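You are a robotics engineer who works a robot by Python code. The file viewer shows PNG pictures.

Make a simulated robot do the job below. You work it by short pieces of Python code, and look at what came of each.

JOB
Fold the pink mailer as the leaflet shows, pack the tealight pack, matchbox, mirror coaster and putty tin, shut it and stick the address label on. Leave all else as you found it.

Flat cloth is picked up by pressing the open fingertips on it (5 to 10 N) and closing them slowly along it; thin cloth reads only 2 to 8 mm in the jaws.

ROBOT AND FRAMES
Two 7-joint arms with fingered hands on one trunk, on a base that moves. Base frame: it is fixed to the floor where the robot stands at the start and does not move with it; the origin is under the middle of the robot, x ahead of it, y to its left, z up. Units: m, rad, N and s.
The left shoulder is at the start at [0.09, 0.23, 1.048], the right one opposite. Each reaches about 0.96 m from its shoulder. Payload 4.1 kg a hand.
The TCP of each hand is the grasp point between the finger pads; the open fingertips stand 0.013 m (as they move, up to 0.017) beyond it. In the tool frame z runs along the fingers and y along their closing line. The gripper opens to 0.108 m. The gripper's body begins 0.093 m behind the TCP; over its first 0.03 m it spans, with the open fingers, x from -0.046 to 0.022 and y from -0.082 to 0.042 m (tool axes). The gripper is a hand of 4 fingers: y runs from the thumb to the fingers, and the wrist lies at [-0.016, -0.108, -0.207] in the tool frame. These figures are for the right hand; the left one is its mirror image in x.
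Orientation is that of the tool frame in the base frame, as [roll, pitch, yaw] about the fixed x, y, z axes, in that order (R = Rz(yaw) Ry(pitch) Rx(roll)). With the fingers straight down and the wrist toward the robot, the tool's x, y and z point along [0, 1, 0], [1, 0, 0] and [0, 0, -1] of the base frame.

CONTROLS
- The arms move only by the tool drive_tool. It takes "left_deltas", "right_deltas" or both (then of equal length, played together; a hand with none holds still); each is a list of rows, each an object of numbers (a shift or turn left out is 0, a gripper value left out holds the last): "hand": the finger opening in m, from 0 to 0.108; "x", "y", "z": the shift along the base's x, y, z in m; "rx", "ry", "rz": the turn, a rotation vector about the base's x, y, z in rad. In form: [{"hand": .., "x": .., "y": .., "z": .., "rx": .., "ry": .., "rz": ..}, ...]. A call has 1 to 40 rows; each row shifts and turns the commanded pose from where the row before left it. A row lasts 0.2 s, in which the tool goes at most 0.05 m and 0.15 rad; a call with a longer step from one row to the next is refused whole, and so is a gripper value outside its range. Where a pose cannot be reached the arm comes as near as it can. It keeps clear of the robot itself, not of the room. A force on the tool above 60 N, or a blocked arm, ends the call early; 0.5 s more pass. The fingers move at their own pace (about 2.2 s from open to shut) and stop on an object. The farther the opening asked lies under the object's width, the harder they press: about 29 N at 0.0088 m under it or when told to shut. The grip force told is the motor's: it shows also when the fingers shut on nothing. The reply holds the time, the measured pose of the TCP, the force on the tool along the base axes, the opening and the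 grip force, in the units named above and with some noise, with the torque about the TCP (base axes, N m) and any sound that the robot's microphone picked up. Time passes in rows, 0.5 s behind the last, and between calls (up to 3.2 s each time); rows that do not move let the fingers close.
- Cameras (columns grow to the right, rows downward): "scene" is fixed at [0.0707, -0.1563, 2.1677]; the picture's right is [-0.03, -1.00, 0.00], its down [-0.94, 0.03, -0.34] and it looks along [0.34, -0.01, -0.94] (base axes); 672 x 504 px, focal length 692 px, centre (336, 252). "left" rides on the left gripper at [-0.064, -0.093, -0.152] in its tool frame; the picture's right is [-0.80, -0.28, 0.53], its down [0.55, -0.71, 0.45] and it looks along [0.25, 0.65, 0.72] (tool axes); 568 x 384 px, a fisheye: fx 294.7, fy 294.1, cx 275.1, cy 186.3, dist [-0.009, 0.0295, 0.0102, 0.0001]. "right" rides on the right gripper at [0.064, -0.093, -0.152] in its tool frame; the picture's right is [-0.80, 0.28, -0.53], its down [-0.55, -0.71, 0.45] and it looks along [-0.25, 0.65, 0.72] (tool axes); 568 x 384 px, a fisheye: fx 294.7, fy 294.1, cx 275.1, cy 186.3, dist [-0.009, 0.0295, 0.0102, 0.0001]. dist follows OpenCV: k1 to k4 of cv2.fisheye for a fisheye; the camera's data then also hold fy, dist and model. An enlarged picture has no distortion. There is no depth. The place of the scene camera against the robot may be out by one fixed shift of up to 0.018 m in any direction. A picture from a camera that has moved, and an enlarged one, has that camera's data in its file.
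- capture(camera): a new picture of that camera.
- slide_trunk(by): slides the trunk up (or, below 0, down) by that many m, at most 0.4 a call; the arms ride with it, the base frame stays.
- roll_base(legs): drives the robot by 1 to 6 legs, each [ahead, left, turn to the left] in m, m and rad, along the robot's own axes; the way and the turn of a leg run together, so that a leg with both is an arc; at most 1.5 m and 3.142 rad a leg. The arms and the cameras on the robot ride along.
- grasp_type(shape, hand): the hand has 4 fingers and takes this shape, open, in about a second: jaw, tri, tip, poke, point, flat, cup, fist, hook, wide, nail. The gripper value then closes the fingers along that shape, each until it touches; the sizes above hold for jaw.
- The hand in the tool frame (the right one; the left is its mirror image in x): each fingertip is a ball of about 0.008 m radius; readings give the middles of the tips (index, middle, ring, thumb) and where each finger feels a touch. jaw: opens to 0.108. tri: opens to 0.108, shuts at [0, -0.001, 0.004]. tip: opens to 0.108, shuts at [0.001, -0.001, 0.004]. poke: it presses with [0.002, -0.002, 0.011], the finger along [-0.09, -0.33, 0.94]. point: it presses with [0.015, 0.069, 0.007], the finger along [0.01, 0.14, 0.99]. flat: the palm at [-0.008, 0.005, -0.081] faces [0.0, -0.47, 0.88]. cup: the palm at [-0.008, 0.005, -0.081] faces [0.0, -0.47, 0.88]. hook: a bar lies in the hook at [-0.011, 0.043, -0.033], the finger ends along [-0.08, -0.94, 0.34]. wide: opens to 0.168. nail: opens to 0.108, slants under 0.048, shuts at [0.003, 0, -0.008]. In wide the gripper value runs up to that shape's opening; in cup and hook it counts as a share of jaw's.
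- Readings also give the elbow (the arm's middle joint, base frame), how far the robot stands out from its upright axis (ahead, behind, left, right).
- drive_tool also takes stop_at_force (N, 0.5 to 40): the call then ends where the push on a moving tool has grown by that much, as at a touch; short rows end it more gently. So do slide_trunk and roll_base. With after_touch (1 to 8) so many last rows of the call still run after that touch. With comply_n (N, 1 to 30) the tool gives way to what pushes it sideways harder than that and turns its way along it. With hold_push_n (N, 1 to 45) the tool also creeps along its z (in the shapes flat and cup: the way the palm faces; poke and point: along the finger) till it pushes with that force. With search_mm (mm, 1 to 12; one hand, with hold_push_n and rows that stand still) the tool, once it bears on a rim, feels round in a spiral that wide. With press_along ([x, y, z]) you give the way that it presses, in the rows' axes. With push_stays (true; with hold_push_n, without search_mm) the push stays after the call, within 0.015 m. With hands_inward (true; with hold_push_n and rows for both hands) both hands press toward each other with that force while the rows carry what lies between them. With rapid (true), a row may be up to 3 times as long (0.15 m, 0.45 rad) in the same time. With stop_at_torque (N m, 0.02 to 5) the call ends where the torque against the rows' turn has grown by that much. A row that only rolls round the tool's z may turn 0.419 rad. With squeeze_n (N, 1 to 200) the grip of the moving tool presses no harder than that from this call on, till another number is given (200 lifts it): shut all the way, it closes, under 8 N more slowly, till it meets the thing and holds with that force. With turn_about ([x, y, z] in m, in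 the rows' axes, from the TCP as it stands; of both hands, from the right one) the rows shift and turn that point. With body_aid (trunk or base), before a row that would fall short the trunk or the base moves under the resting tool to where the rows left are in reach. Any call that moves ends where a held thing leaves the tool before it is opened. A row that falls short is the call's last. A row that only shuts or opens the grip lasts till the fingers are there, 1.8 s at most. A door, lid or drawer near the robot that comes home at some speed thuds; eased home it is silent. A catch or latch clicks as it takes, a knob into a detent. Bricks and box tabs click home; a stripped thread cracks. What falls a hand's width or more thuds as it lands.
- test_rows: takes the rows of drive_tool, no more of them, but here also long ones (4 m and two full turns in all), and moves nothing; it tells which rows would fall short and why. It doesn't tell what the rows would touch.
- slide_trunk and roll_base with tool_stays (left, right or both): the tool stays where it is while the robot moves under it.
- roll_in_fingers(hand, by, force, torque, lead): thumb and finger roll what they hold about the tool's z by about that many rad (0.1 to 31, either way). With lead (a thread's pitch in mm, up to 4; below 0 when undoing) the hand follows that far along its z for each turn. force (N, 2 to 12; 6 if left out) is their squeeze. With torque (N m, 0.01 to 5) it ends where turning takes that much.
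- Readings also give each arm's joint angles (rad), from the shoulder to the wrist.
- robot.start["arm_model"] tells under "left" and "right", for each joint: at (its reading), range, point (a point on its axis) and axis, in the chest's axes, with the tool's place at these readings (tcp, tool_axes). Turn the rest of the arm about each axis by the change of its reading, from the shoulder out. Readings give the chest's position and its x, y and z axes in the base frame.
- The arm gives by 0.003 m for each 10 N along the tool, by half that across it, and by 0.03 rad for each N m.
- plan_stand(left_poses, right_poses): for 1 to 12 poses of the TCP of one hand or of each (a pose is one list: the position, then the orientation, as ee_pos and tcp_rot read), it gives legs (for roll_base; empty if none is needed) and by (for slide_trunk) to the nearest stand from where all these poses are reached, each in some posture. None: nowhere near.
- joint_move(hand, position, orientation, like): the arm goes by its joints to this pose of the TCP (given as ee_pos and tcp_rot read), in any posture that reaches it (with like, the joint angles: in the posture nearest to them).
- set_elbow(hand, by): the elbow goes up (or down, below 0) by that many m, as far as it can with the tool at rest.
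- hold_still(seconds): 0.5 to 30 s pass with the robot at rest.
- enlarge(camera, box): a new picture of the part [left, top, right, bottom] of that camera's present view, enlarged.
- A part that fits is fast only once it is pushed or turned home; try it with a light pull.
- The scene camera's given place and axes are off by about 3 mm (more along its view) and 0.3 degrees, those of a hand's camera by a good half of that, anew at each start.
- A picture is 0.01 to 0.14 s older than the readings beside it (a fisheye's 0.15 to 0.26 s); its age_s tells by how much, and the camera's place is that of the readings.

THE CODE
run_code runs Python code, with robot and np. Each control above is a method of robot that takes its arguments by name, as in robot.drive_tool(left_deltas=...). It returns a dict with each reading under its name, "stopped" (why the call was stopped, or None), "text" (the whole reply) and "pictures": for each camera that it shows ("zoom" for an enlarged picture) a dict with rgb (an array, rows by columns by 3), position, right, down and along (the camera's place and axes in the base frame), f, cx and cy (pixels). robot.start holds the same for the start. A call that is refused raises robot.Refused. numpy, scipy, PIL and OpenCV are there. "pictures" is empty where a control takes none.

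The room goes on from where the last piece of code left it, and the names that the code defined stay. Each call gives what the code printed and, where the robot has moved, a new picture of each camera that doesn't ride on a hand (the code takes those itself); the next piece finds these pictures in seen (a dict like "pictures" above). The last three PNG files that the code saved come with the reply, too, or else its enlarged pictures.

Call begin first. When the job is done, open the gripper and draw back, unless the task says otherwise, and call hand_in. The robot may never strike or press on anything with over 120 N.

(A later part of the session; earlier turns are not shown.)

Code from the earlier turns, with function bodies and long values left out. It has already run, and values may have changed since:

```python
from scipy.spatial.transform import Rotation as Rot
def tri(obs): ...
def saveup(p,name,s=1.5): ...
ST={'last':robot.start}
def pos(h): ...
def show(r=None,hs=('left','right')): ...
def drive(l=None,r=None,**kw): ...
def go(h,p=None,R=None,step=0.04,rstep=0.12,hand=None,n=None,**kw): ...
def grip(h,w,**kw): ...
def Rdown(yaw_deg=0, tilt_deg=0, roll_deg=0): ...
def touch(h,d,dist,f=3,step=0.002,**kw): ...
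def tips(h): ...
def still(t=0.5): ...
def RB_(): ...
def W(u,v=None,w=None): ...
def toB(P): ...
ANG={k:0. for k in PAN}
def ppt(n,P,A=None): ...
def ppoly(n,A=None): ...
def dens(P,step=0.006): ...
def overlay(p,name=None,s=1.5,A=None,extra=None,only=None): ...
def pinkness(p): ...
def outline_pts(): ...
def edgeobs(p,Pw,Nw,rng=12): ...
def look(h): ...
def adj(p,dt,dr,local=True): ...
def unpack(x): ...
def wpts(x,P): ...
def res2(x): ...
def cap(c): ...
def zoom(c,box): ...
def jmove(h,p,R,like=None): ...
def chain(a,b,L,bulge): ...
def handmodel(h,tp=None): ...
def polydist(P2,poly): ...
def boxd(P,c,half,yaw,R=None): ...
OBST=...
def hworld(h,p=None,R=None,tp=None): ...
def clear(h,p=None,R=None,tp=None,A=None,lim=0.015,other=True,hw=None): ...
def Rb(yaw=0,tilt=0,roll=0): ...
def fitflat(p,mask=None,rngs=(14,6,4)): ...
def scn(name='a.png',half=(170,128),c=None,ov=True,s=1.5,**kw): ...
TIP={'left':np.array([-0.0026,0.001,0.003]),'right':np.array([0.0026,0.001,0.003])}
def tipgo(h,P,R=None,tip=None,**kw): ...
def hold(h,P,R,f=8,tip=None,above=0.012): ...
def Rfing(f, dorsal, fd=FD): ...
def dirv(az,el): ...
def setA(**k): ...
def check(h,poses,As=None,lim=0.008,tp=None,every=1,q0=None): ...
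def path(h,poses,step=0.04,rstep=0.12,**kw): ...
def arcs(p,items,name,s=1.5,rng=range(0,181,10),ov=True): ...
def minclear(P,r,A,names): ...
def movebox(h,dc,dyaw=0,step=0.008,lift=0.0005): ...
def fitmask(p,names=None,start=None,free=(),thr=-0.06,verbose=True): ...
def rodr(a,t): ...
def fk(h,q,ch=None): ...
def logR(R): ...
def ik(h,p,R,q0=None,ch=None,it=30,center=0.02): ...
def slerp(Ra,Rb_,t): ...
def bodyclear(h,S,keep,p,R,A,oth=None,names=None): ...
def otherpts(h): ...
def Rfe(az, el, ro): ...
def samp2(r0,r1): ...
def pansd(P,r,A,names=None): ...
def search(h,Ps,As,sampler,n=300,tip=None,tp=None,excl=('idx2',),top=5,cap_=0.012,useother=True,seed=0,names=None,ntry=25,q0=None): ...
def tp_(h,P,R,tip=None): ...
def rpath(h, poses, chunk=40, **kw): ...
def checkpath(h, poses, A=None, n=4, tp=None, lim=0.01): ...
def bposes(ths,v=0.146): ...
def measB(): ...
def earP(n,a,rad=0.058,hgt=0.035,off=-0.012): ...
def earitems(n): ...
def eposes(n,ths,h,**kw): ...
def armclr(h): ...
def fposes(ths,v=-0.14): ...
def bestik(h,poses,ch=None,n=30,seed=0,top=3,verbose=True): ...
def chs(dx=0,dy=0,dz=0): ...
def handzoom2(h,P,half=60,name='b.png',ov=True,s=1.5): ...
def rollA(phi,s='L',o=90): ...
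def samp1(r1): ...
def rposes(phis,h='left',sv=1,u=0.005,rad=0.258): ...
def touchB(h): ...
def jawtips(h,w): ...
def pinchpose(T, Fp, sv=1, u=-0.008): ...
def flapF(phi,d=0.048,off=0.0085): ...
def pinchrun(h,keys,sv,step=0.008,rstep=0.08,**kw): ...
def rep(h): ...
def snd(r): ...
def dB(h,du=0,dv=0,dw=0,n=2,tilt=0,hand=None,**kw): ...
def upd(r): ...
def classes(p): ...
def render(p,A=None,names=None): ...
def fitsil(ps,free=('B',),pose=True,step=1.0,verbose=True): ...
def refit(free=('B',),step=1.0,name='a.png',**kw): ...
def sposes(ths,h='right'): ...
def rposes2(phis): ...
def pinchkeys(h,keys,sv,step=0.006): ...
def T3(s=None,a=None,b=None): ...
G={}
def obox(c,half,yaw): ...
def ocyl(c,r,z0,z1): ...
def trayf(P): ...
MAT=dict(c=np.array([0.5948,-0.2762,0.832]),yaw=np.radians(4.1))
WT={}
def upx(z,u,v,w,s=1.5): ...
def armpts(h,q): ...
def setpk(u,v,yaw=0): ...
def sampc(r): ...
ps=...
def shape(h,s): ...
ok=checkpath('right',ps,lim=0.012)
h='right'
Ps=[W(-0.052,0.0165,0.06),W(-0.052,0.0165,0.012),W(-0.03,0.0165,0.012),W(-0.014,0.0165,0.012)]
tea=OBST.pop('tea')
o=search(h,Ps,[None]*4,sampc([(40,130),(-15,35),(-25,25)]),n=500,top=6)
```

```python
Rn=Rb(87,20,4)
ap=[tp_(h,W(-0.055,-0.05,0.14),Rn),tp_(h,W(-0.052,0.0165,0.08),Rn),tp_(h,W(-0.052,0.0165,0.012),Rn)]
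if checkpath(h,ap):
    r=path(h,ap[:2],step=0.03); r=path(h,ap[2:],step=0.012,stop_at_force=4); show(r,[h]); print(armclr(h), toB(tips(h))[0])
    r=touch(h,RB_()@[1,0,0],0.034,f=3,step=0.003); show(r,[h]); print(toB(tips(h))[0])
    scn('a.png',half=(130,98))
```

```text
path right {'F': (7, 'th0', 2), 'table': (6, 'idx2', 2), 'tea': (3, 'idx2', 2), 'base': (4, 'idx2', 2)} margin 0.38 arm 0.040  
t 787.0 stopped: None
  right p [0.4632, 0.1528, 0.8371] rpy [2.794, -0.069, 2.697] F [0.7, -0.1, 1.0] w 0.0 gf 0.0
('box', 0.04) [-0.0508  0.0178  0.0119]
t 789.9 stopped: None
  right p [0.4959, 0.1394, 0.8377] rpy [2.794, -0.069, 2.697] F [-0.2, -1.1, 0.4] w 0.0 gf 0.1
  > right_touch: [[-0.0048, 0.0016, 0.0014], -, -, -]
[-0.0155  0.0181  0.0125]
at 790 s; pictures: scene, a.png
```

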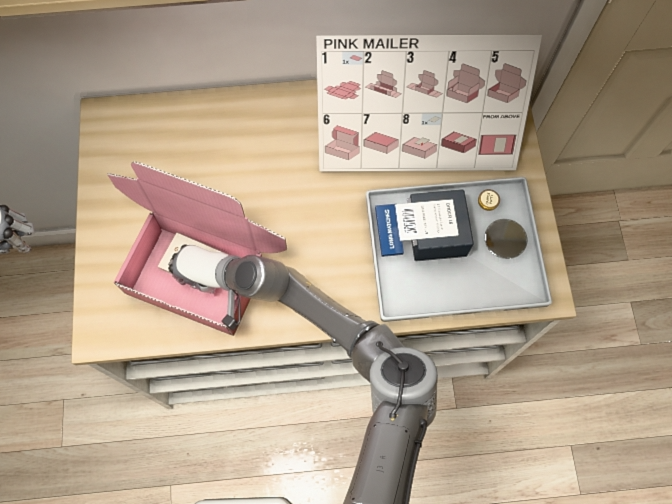

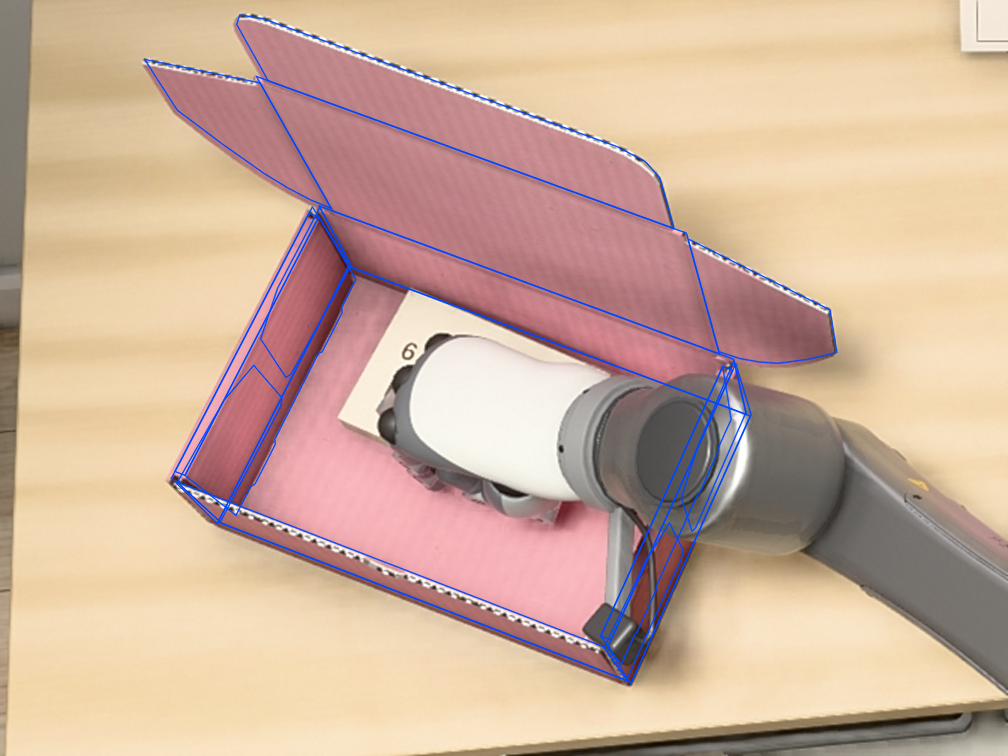

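```python
r=touch(h,RB_()@[1,0,0],0.003,f=3,step=0.0015); print(toB(tips(h))[0])
setpk(0.034,0.0165)
r=tipgo(h,W(-0.024,0.018,0.013)); r=tipgo(h,W(-0.024,0.018,0.05))
Ps=[W(0.034,-0.056,0.05),W(0.034,-0.056,0.012),W(0.034,-0.036,0.012)]
tea=OBST.pop('tea')
o=search(h,Ps,[None]*3,sampc([(40,130),(-25,25),(-35,15)]),n=500,top=6)
OBST['tea']=tea
for oo in o[:3]:
    R=oo[6](0); print(np.round(oo[5]),clear(h,*tp_(h,Ps[1],R)),clear(h,*tp_(h,Ps[2],R)))
```

```text
[-0.0137  0.0178  0.0147]
clear 0.012 margin 0.60 arm 0.050 True [ 43.  11. -35.] [ 1.37  0.48 -1.96  1.68  0.29 -1.31  1.49]
clear 0.012 margin 0.49 arm 0.058 True [ 52.  -1. -32.] [ 1.53  0.46 -2.08  1.67  0.54 -1.1   1.45]
clear 0.012 margin 0.47 arm 0.064 True [ 48.  -5. -34.] [ 1.56  0.4  -2.09  1.62  0.69 -1.16  1.44]
clear 0.012 margin 0.63 arm 0.049 True [ 40.   9. -21.] [ 1.38  0.56 -1.94  1.71  0.34 -1.15  1.62]
clear 0.012 margin 0.54 arm 0.050 True [ 52.   4. -35.] [ 1.45  0.49 -2.03  1.69  0.36 -1.18  1.44]
clear 0.012 margin 0.50 arm 0.055 True [ 51.   1. -28.] [ 1.5   0.51 -2.06  1.69  0.46 -1.05  1.49]
[ 43.  11. -35.] {'table': (6, 'idx2'), 'tea': (1, 'idx2'), 'base': (4, 'idx2')} {'table': (6, 'idx2'), 'tea': (-12, 'idx2'), 'base': (4, 'idx2')}
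[ 52.  -1. -32.] {'table': (6, 'idx2'), 'tea': (0, 'idx2'), 'base': (4, 'idx2')} {'table': (6, 'idx2'), 'tea': (-12, 'idx2'), 'base': (4, 'idx2')}
[ 48.  -5. -34.] {'table': (6, 'idx2'), 'tea': (-1, 'idx2'), 'base': (4, 'idx2'), 'B': (15, 'ring0')} {'table': (6, 'idx2'), 'tea': (-12, 'idx2'), 'base': (4, 'idx2'), 'B': (15, 'ring0')}
at 792 s; pictures: scene
```

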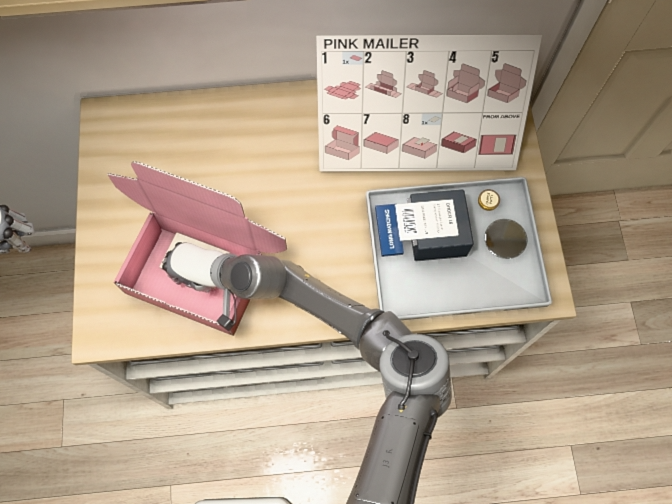

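```python
Rn2=Rb(43,7,-24)
ap=[tp_(h,W(-0.01,-0.02,0.07),slerp(Rn,Rn2,0.5)),tp_(h,W(0.032,-0.058,0.055),Rn2),tp_(h,W(0.034,-0.058,0.011),Rn2)]
if checkpath(h,ap):
    r=path(h,ap[:2],step=0.03); r=path(h,ap[2:],step=0.012,stop_at_force=4); show(r,[h]); print(armclr(h), toB(tips(h))[0])
    v0=toB(tips(h))[0][1]
    r=touch(h,RB_()@[0,1,0],-0.0365-v0,f=3,step=0.003); show(r,[h]); print(toB(tips(h))[0])
    setpk(0.034,0.031)
    out=[tp_(h,W(0.033,-0.048,0.014),Rn2),tp_(h,W(0.025,-0.05,0.06),Rn2),tp_(h,W(-0.02,-0.06,0.13),Rn2),tp_(h,W(-0.05,-0.2,0.16),Rb(30,0,0))]
    checkpath(h,out); r=path(h,out,step=0.03); show(r,[h])
    z=scn('a.png',half=(130,98))
```

```text
path right {'table': (5, 'idx2', 2), 'tea': (3, 'idx2', 2), 'base': (3, 'idx2', 2)} margin 0.41 arm 0.040  
t 796.8 stopped: None
  right p [0.511, 0.053, 0.8366] rpy [3.019, 0.417, 1.93] F [-0.4, -0.1, 1.0] w 0.0 gf 0.1
('box', 0.061) [ 0.033  -0.0573  0.0101]
t 798.2 stopped: stopped in row 5 (right hand): the force on the tool changed by as much as was asked; the commanded pose now lies on the row's line, as far along as the tool got
  right p [0.5141, 0.0621, 0.8352] rpy [3.019, 0.416, 1.93] F [-0.6, 0.5, -1.2] w 0.0 gf 0.1
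[ 0.0315 -0.0485  0.0086]
path right {'table': (8, 'idx2', 0), 'tea': (9, 'idx2', 0), 'base': (6, 'idx2', 0)} margin 0.17 arm 0.055  
t 801.5 stopped: None
  right p [0.3755, -0.0522, 0.9863] rpy [3.138, 0.003, 1.691] F [0.3, 0.1, 0.4] w 0.0 gf 0.0
at 802 s; pictures: scene, a.png
```

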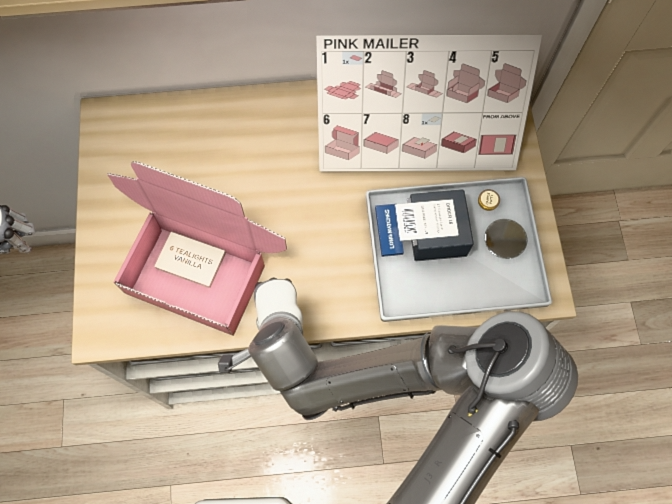

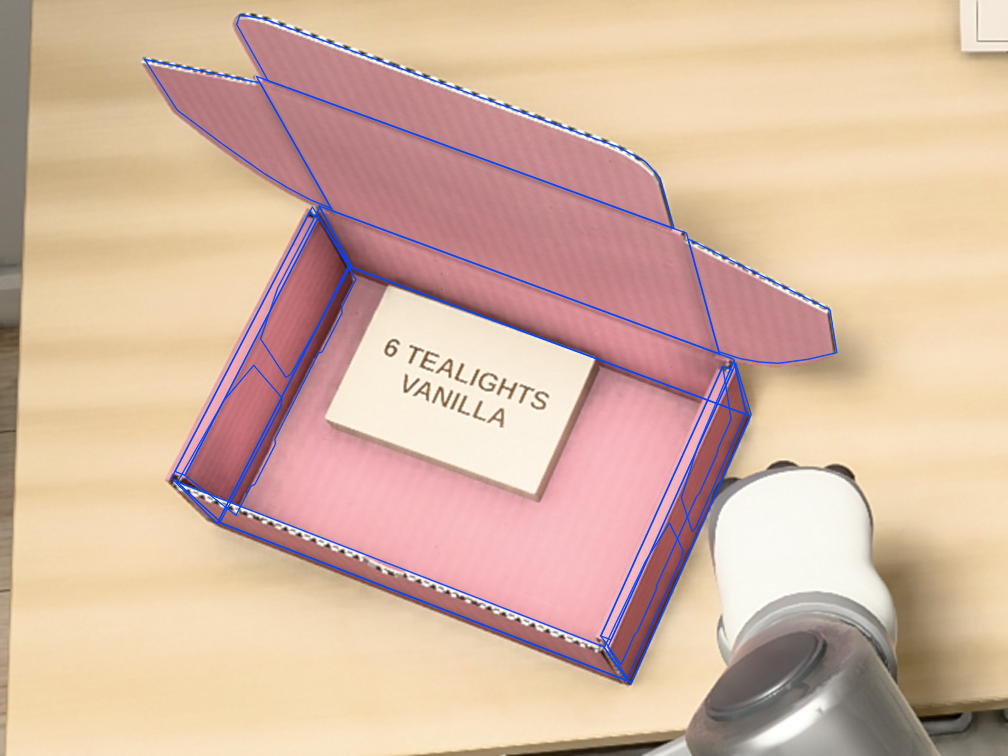

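```python
for q in [(326,420),(537,494),(597,359),(388,285)]: print(toB(upx(z,*q,0.016)))
print(MAT); print({k:np.round(v,4) for k,v in G.items()})
z2=scn('b.png',half=(70,52),c=np.array([0.595,-0.31,0.85]),ov=False)
print(robot.start.keys())
```

```text
[-0.0098  0.0838  0.016 ]
[-0.0067 -0.0358  0.016 ]
[ 0.0721 -0.0341  0.016 ]
[0.0702 0.0867 0.016 ]
{'c': array([ 0.5948, -0.2762,  0.832 ]), 'yaw': np.float64(0.0715584993317675)}
{'teaFL': array([ 0.4282, -0.2858,  0.8416]), 'teaFR': array([ 0.4396, -0.4048,  0.8426]), 'teaBR': array([ 0.5186, -0.3971,  0.8416]), 'teaBL': array([ 0.5084, -0.2783,  0.8413]), 'teaFRbot': array([ 0.4408, -0.4052,  0.8262]), 'matFL': array([ 0.5388, -0.2581,  0.8373]), 'matFR': array([ 0.5417, -0.3022,  0.8379]), 'matBL': array([ 0.6479, -0.2503,  0.8373]), 'matFLbot': array([ 0.5387, -0.2587,  0.8263]), 'labFL': array([ 0.545 , -0.2904,  0.9014]), 'labBL': array([ 0.6218, -0.2851,  0.9002]), 'labFR': array([ 0.553 , -0.4041,  0.9008]), 'labBR': array([ 0.6284, -0.3989,  0.9012]), 'dispFR': array([ 0.5349, -0.4311,  0.8981]), 'dispFL': array([ 0.5281, -0.3245,  0.8974]), 'dispFRbot': array([ 0.5352, -0.432 ,  0.8278]), 'tin': array([ 0.6555, -0.4877,  0.838 ]), 'trayBL': array([ 0.6793, -0.2358,  0.8383])}
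dict_keys(['stopped', 'text', 'time_s', 'left_ee_pos', 'left_tcp_rot', 'left_contact_force', 'left_wrist_torque', 'left_grip_width', 'left_finger_force', 'left_shape', 'left_fingertips', 'left_joint angles', 'left_elbow', 'right_ee_pos', 'right_tcp_rot', 'right_contact_force', 'right_wrist_torque', 'right_grip_width', 'right_finger_force', 'right_shape', 'right_fingertips', 'right_joint angles', 'right_elbow', 'trunk travel left (down, up)', 'robot x, y, heading', 'stands out', 'chest position', 'chest axes', 'pictures', 'arm_model'])
at 802 s; pictures: b.png
```

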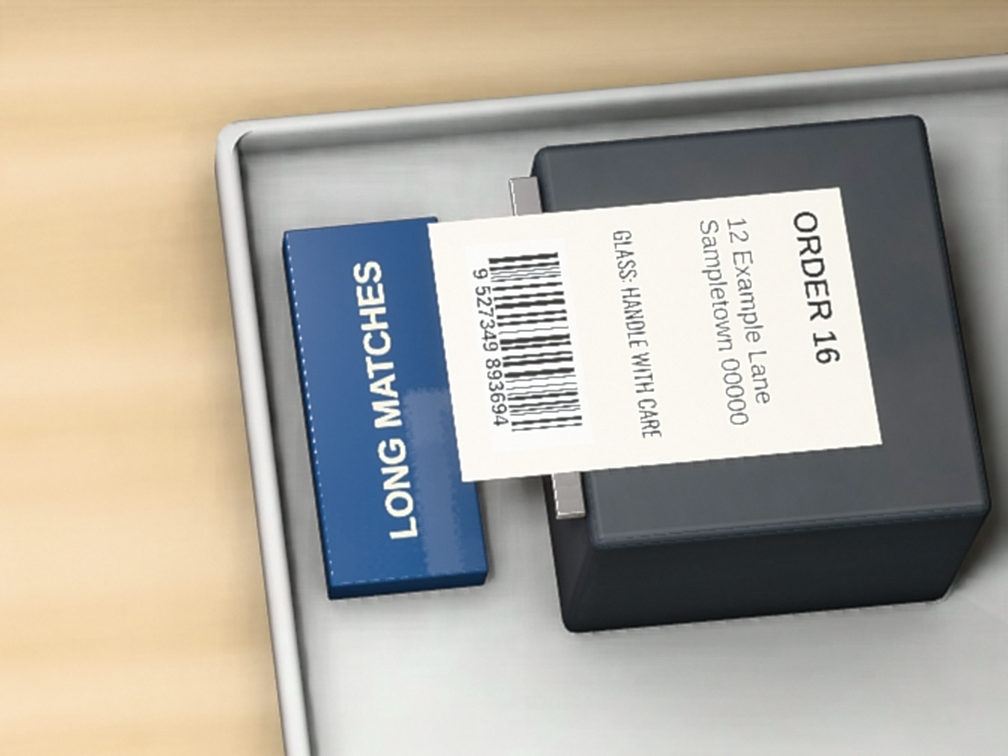

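```python
setpk(0.0315,0.025)
h='right'
r=go(h,[0.45,-0.17,0.99],Rdown(4.1)); shape(h,'wide'); r=grip(h,0.121); r=still(0.6); print(r['right_grip_width'],np.array(r['right_fingertips']))
Rm=Rdown(4.1,0,0)
pm=MAT['c']+Rm@[0.008,0,0]; pm[2]=0.826+0.0125
print(pm,clear(h,pm,Rm,lim=0.025))
ap=[(pm+[0,0.05,0.10],Rm),(pm+[0,0.02,0.035],Rm)]
if checkpath(h,ap,lim=0.025):
    r=path(h,ap,step=0.03); show(r,[h])
    p=cap(h); mc=np.array([MAT['c']+Rot.from_euler('z',MAT['yaw']).as_matrix()@[a*0.0545,b*0.022,c*0.0057] for a in(-1,1) for b in(-1,1) for c in(-1,1)])
    overlay(p,'a.png',2,extra=np.r_[mc,tips(h)],only=['base'])
```

```text
0.1222 [[ 0.0081  0.0688  0.    ]
 [-0.0101  0.0677  0.0008]
 [-0.0274  0.0688 -0.0043]
 [-0.0079 -0.0682 -0.0016]]
[ 0.5942 -0.2682  0.8385] {'tray': (4, 'mid2'), 'disp': (9, 'ring0'), 'label': (9, 'ring0'), 'table': (9, 'mid2'), 'peel': (4, 'ring0'), 'mat': (5, 'mid2')}
path right {} margin 0.48 arm 0.134  
t 810.0 stopped: None
  right p [0.5919, -0.2468, 0.8751] rpy [3.138, -0.002, 1.639] F [-0.1, -0.2, -0.8] w 0.1222 gf 0.0
at 810 s; pictures: scene, a.png
```

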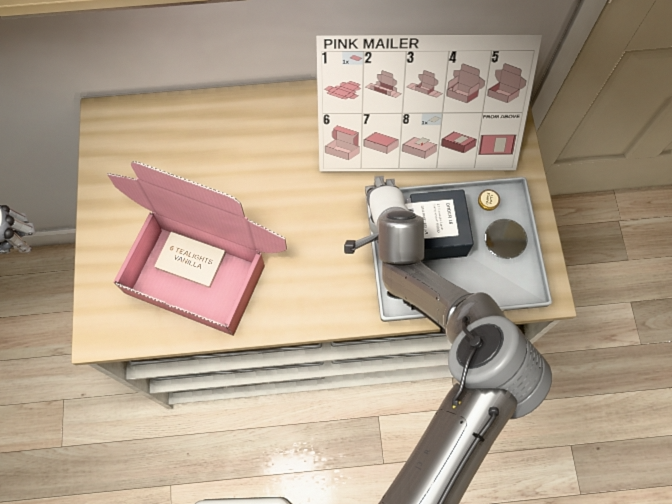

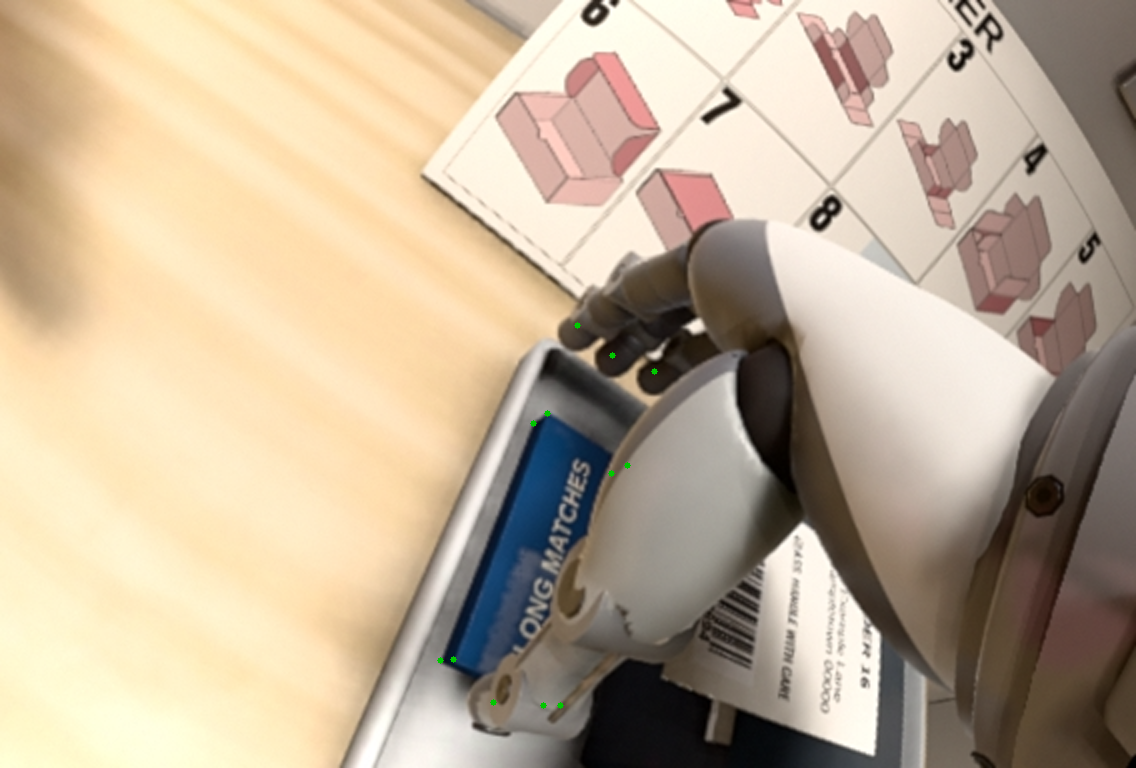

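```python
pm=MAT['c']+Rm@[0.0098,0,0]; pm[2]=0.826+0.0125
print(clear(h,pm,Rm,lim=0.025))
r=go(h,pm+[0,0,0.02],Rm,step=0.008,stop_at_force=4); show(r,[h])
r=go(h,pm+[0,0,0.003],Rm,step=0.004,stop_at_force=4); show(r,[h])
r=still(0.6); print(r['right_mean force'],pos(h)-pm)
r=touch(h,[0,0,-1],0.008,f=2,step=0.001); show(r,[h]); r=still(0.6); print(r['right_mean force'],tips(h))
p=cap(h); overlay(p,'a.png',2,extra=np.r_[mc,tips(h)],only=['base'])
```

```text
{'tray': (4, 'mid2'), 'disp': (10, 'ring0'), 'label': (9, 'ring0'), 'table': (9, 'mid2'), 'peel': (6, 'ring0'), 'mat': (5, 'mid2')}
t 811.4 stopped: None
  right p [0.5952, -0.2668, 0.856] rpy [3.139, -0.002, 1.648] F [0.8, 0.1, 0.0] w 0.1222 gf 0.0
t 813.1 stopped: None
  right p [0.5937, -0.2692, 0.8425] rpy [3.141, -0.002, 1.639] F [-0.8, -0.2, 0.3] w 0.1222 gf 0.0
[0.05, -0.09, -0.16] [-0.0012 -0.0022  0.0036]
t 815.6 stopped: None
  right p [0.5928, -0.2675, 0.8352] rpy [3.139, -0.002, 1.639] F [-0.7, -0.1, 0.6] w 0.1225 gf 0.0
  > right_touch: [-, [-0.0115, 0.0709, 0.0086], -, -]
[-0.21, 0.19, 1.14] [[ 0.6609 -0.2547  0.8353]
 [ 0.6612 -0.273   0.8357]
 [ 0.6633 -0.2902  0.8395]
 [ 0.5253 -0.28    0.8365]]
at 816 s; pictures: scene, a.png
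```

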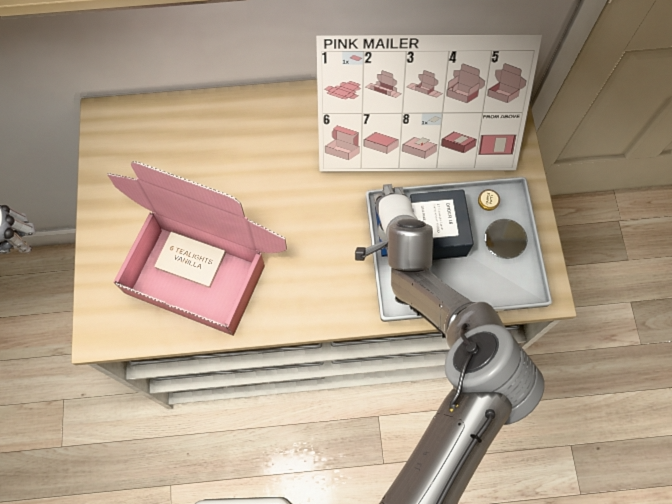

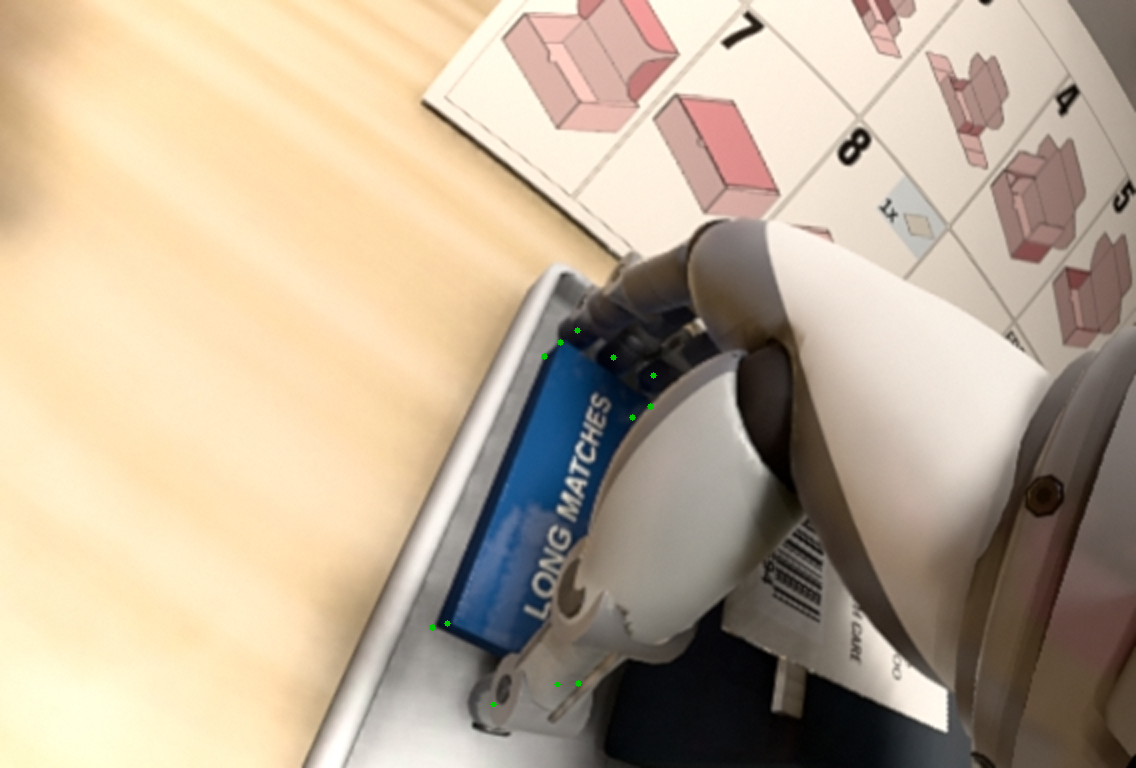

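```python
Rm2=Rdown(4.1,0.9,0)
r=go(h,[0.594,-0.2668,0.8362],Rm2)
r=grip(h,0.113); r=still(0.5); print(r['right_grip_width'],r['right_mean force'],tips(h)[:,2])
r=grip(h,0.095,squeeze_n=9); r=still(0.8); show(r,[h]); print(r['right_mean force'],tips(h))
pg=pos(h).copy()
r=drive(r=[{'z':0.004}]*5); r=still(0.6); show(r,[h]); print(r['right_mean force'])
p=cap(h); overlay(p,'a.png',2,extra=np.r_[mc+(pos(h)-pg),tips(h)],only=['base'])
```

```text
0.1147 [-0.93, 0.08, 3.14] [0.8357 0.835  0.8385 0.8362]
t 820.1 stopped: None
  right p [0.5933, -0.267, 0.8386] rpy [3.131, -0.001, 1.643] F [0.7, 0.2, 5.9] w 0.1045 gf 9.2
  > right_touch: [[0.0095, 0.0545, -0.0005], [-0.0094, 0.0554, 0.0037], [-0.0262, 0.0547, 0.0], [-0.0069, -0.0543, -0.002]]
[0.64, -0.36, 5.79] [[ 0.6542 -0.2532  0.835 ]
 [ 0.6553 -0.2714  0.8348]
 [ 0.6571 -0.2899  0.8393]
 [ 0.5328 -0.2786  0.8357]]
t 822.2 stopped: None
  right p [0.593, -0.2669, 0.8547] rpy [3.131, 0.0, 1.647] F [0.2, 0.1, 0.3] w 0.1045 gf 9.1
  > right_touch: [[0.0088, 0.0555, 0.0005], [-0.009, 0.0549, 0.0036], [-0.0283, 0.0553, 0.0006], [-0.0071, -0.0531, -0.0007]]
[0.11, -0.07, -0.09]
at 822 s; pictures: scene, a.png
```

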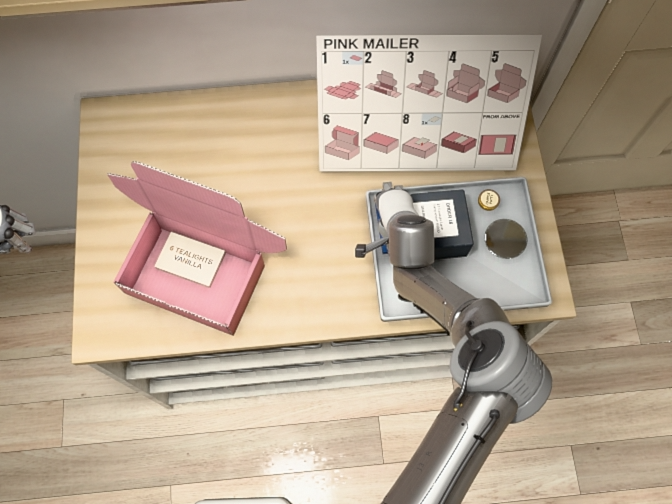

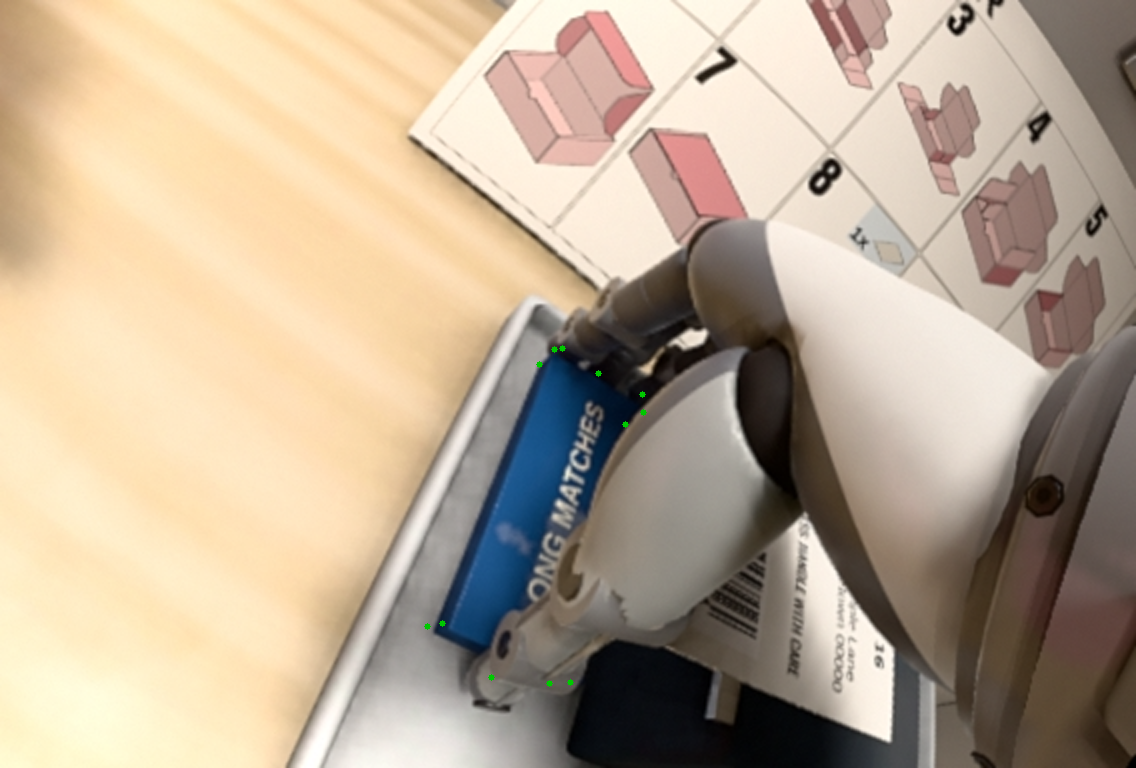

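```python
mat0=OBST.pop('mat')
Rp=Rb(90,0.9,0); pp=W(-0.0445,0.014,0.0125)
print(clear(h,pp,Rp,lim=0.02))
P1=[(np.array([0.590,-0.235,0.858]),Rm2),(np.array([0.56,-0.19,0.875]),Rm2),(np.array([0.45,-0.14,0.93]),Rdown(30,0.9,0)),(W(-0.06,-0.12,0.115),Rb(80,0.9,0)),(W(-0.0445,0.014,0.112),Rp)]
ok=checkpath(h,P1+[(pp,Rp)],lim=0.02)
if ok:
    r=path(h,P1[:2],step=0.012,rstep=0.06); show(r,[h])
    if not r['stopped']: r=path(h,P1[2:],step=0.02,rstep=0.07); show(r,[h])
    print(armclr(h)); scn('a.png',half=(130,98))
```

```text
{'table': (3, 'mid2'), 'tea': (0, 'ring2'), 'base': (1, 'mid2'), 'F': (13, 'idx0')}
path right {'tray': (8, 'mid2', 0), 'label': (18, 'ring0', 0), 'wR': (11, 'ring1', 3), 'sR': (20, 'mid2', 3), 'F': (13, 'idx0', 5), 'tea': (0, 'ring2', 5), 'table': (3, 'mid2', 5), 'base': (1, 'mid2', 5)} margin 0.43 arm 0.062
at 822 s; pictures: none, as the robot has not moved
```

```python
pp=W(-0.0458,0.014,0.0125)
P1=[(np.array([0.590,-0.235,0.858]),Rm2),(np.array([0.55,-0.19,0.875]),Rm2),(np.array([0.43,-0.15,0.93]),Rdown(30,0.9,0)),(W(-0.075,-0.12,0.12),Rb(80,0.9,0)),(W(-0.0458,0.014,0.112),Rp)]
ok=checkpath(h,P1+[(pp,Rp)],lim=0.02)
if ok:
    r=path(h,P1[:2],step=0.012,rstep=0.06); show(r,[h])
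    if not r['stopped']: r=path(h,P1[2:],step=0.02,rstep=0.07); show(r,[h])
    print(armclr(h)); scn('a.png',half=(130,98))
```

```text
path right {'tray': (8, 'mid2', 0), 'label': (18, 'ring0', 0), 'F': (12, 'idx0', 5), 'tea': (1, 'ring2', 5), 'table': (3, 'mid2', 5), 'base': (1, 'mid2', 5)} margin 0.38 arm 0.063  
t 824.1 stopped: stopped in row 8 (right hand): the held thing left the tool; the commanded pose is now the measured one
  right p [0.5706, -0.2118, 0.865] rpy [3.125, 0.001, 1.637] F [-1.3, -0.3, 0.0] w 0.0991 gf 9.0
('box', 0.129)
at 824 s; pictures: scene, a.png
```

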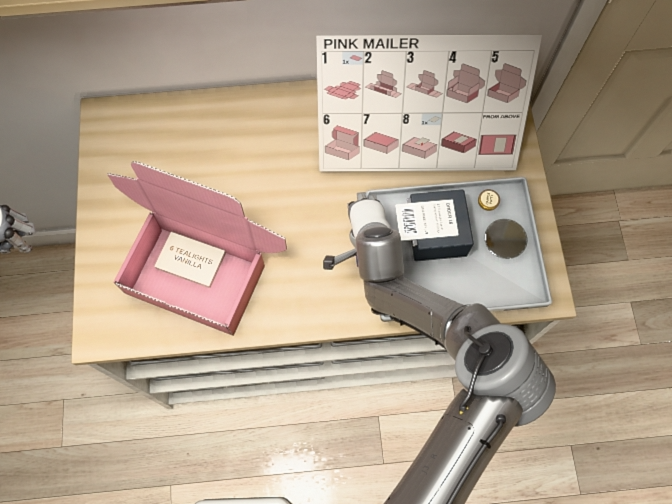

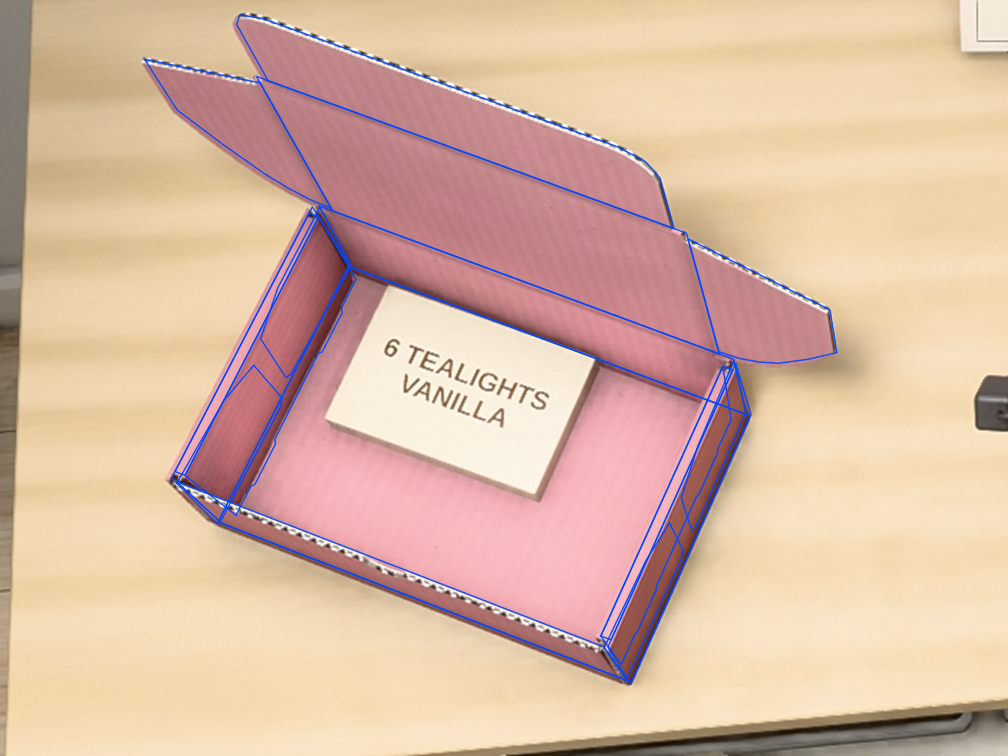

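```python
r=still(0.8); show(r,[h]); p=cap(h); saveup(p,'a.png',2); scn('b.png',half=(70,52),c=np.array([0.56,-0.23,0.85]),ov=False)
```

```text
t 824.9 stopped: None
  right p [0.5691, -0.2124, 0.8661] rpy [3.124, 0.001, 1.637] F [-0.3, -0.7, 0.3] w 0.0959 gf 0.0
at 825 s; pictures: scene, a.png, b.png
```

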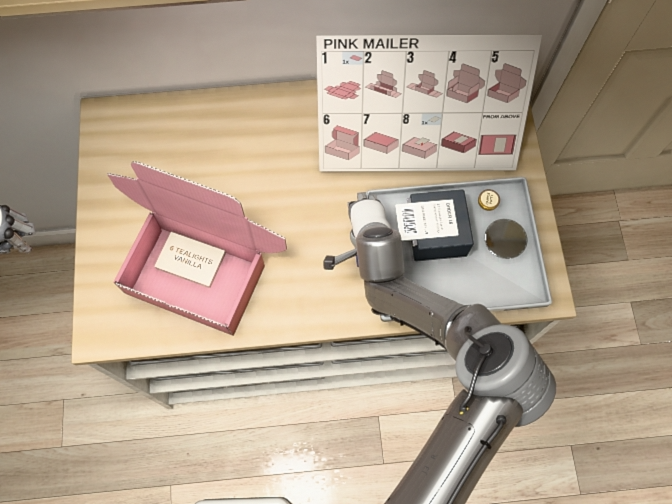

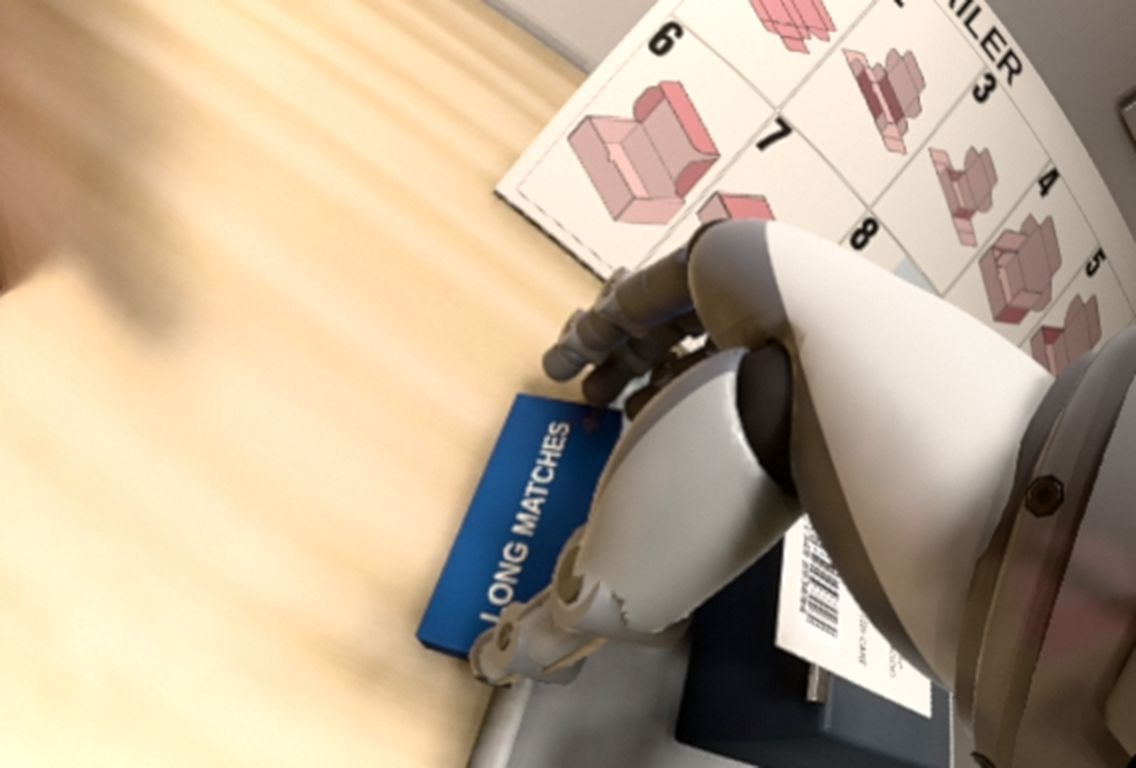

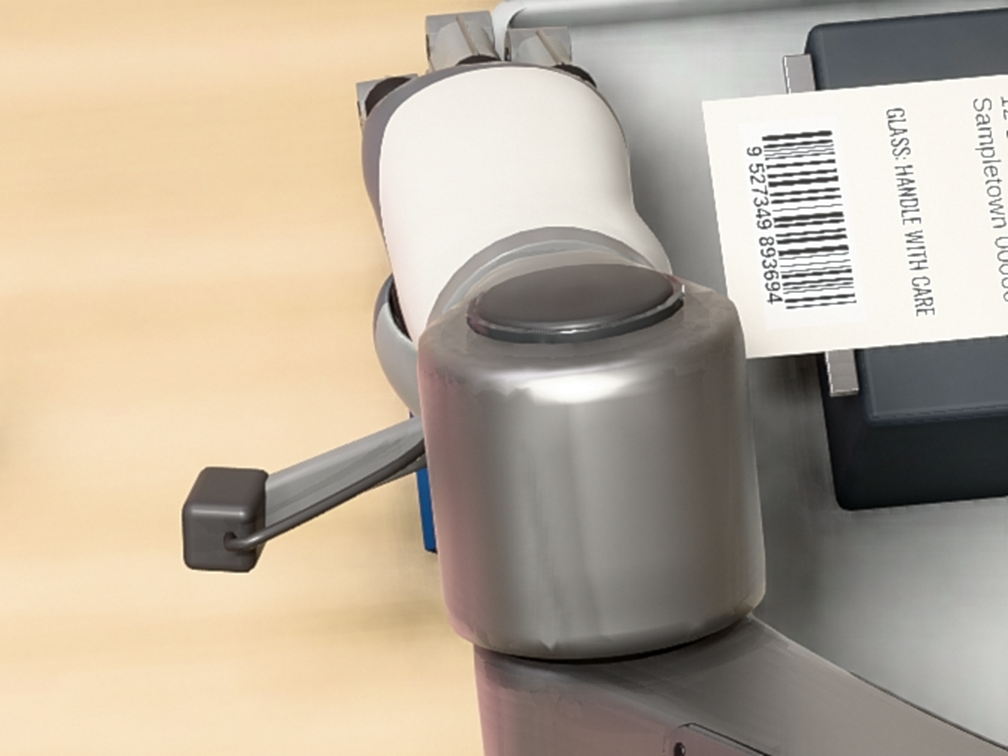

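```python
r=go(h,pos(h)+[0,0.005,0.05],step=0.02); p1=cap(h)
r=go(h,[0.44,-0.16,0.96],Rdown(-25,0,0),step=0.03); show(r,[h]); p2=cap(h)
zc=scn('b.png',half=(70,52),c=np.array([0.57,-0.24,0.85]),ov=False)
za=handzoom2(h,np.array([0.57,-0.225,0.835]),90,'a.png',ov=False)
```

```text
t 827.5 stopped: None
  right p [0.4396, -0.1619, 0.9594] rpy [3.137, -0.001, 1.132] F [0.8, -0.8, 0.7] w 0.0959 gf 0.1
at 828 s; pictures: scene, b.png, a.png
```

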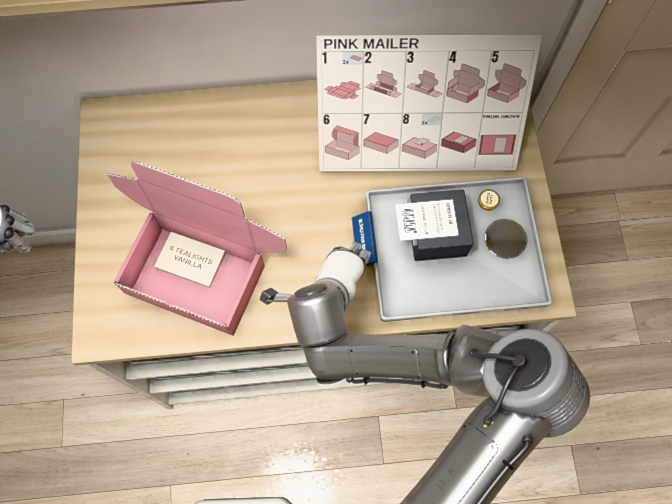

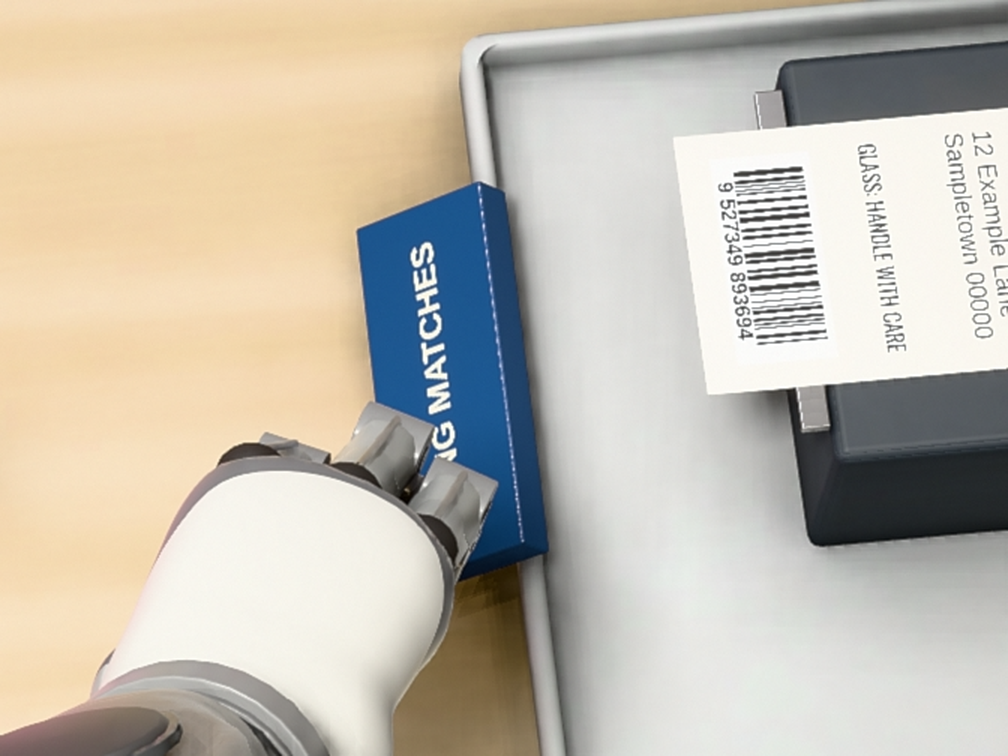

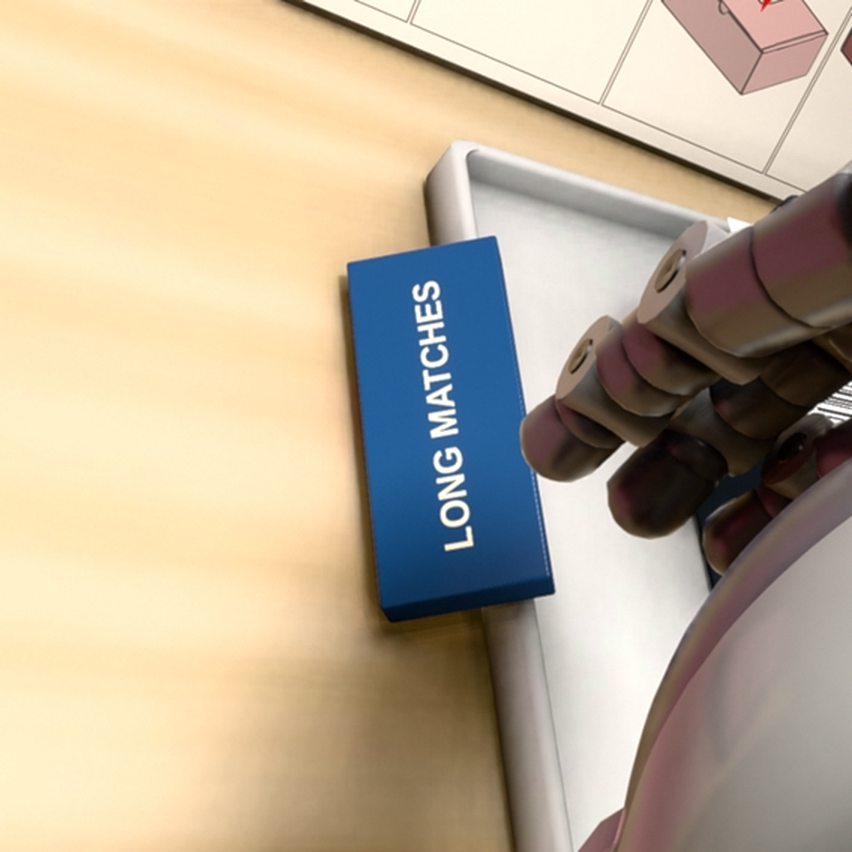

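```python
def un(q,s=1.5): return ((q[0]+0.5)/s-0.5,(q[1]+0.5)/s-0.5)
```

```text
at 828 s; pictures: none, as the robot has not moved
```

```python
MC={}
for k,a,b in [('BL',(357,230),(347,263)),('BR',(478,182),(497,237)),('FR',(522,541),(550,577))]:
    MC[k],e=tri([(zc,*un(a)),(za,*un(b))]); print(k,MC[k],np.round(e,4))
print(np.linalg.norm(MC['BL']-MC['BR']),np.linalg.norm(MC['FR']-MC['BR']))
zm=scn('b.png',half=(56,42),c=np.array([0.60,-0.505,0.83]),ov=False)
zl=zoom('scene',[425,100,535,180]); saveup(zl,'c.png',1.5)
```

```text
BL [ 0.6253 -0.1998  0.8288] [0.0008 0.0008]
BR [ 0.6264 -0.2337  0.8584] [0.0012 0.0012]
FR [ 0.5181 -0.2407  0.8592] [0.0011 0.0011]
0.045067036946733946 0.10851021129059443
at 828 s; pictures: b.png, c.png
```

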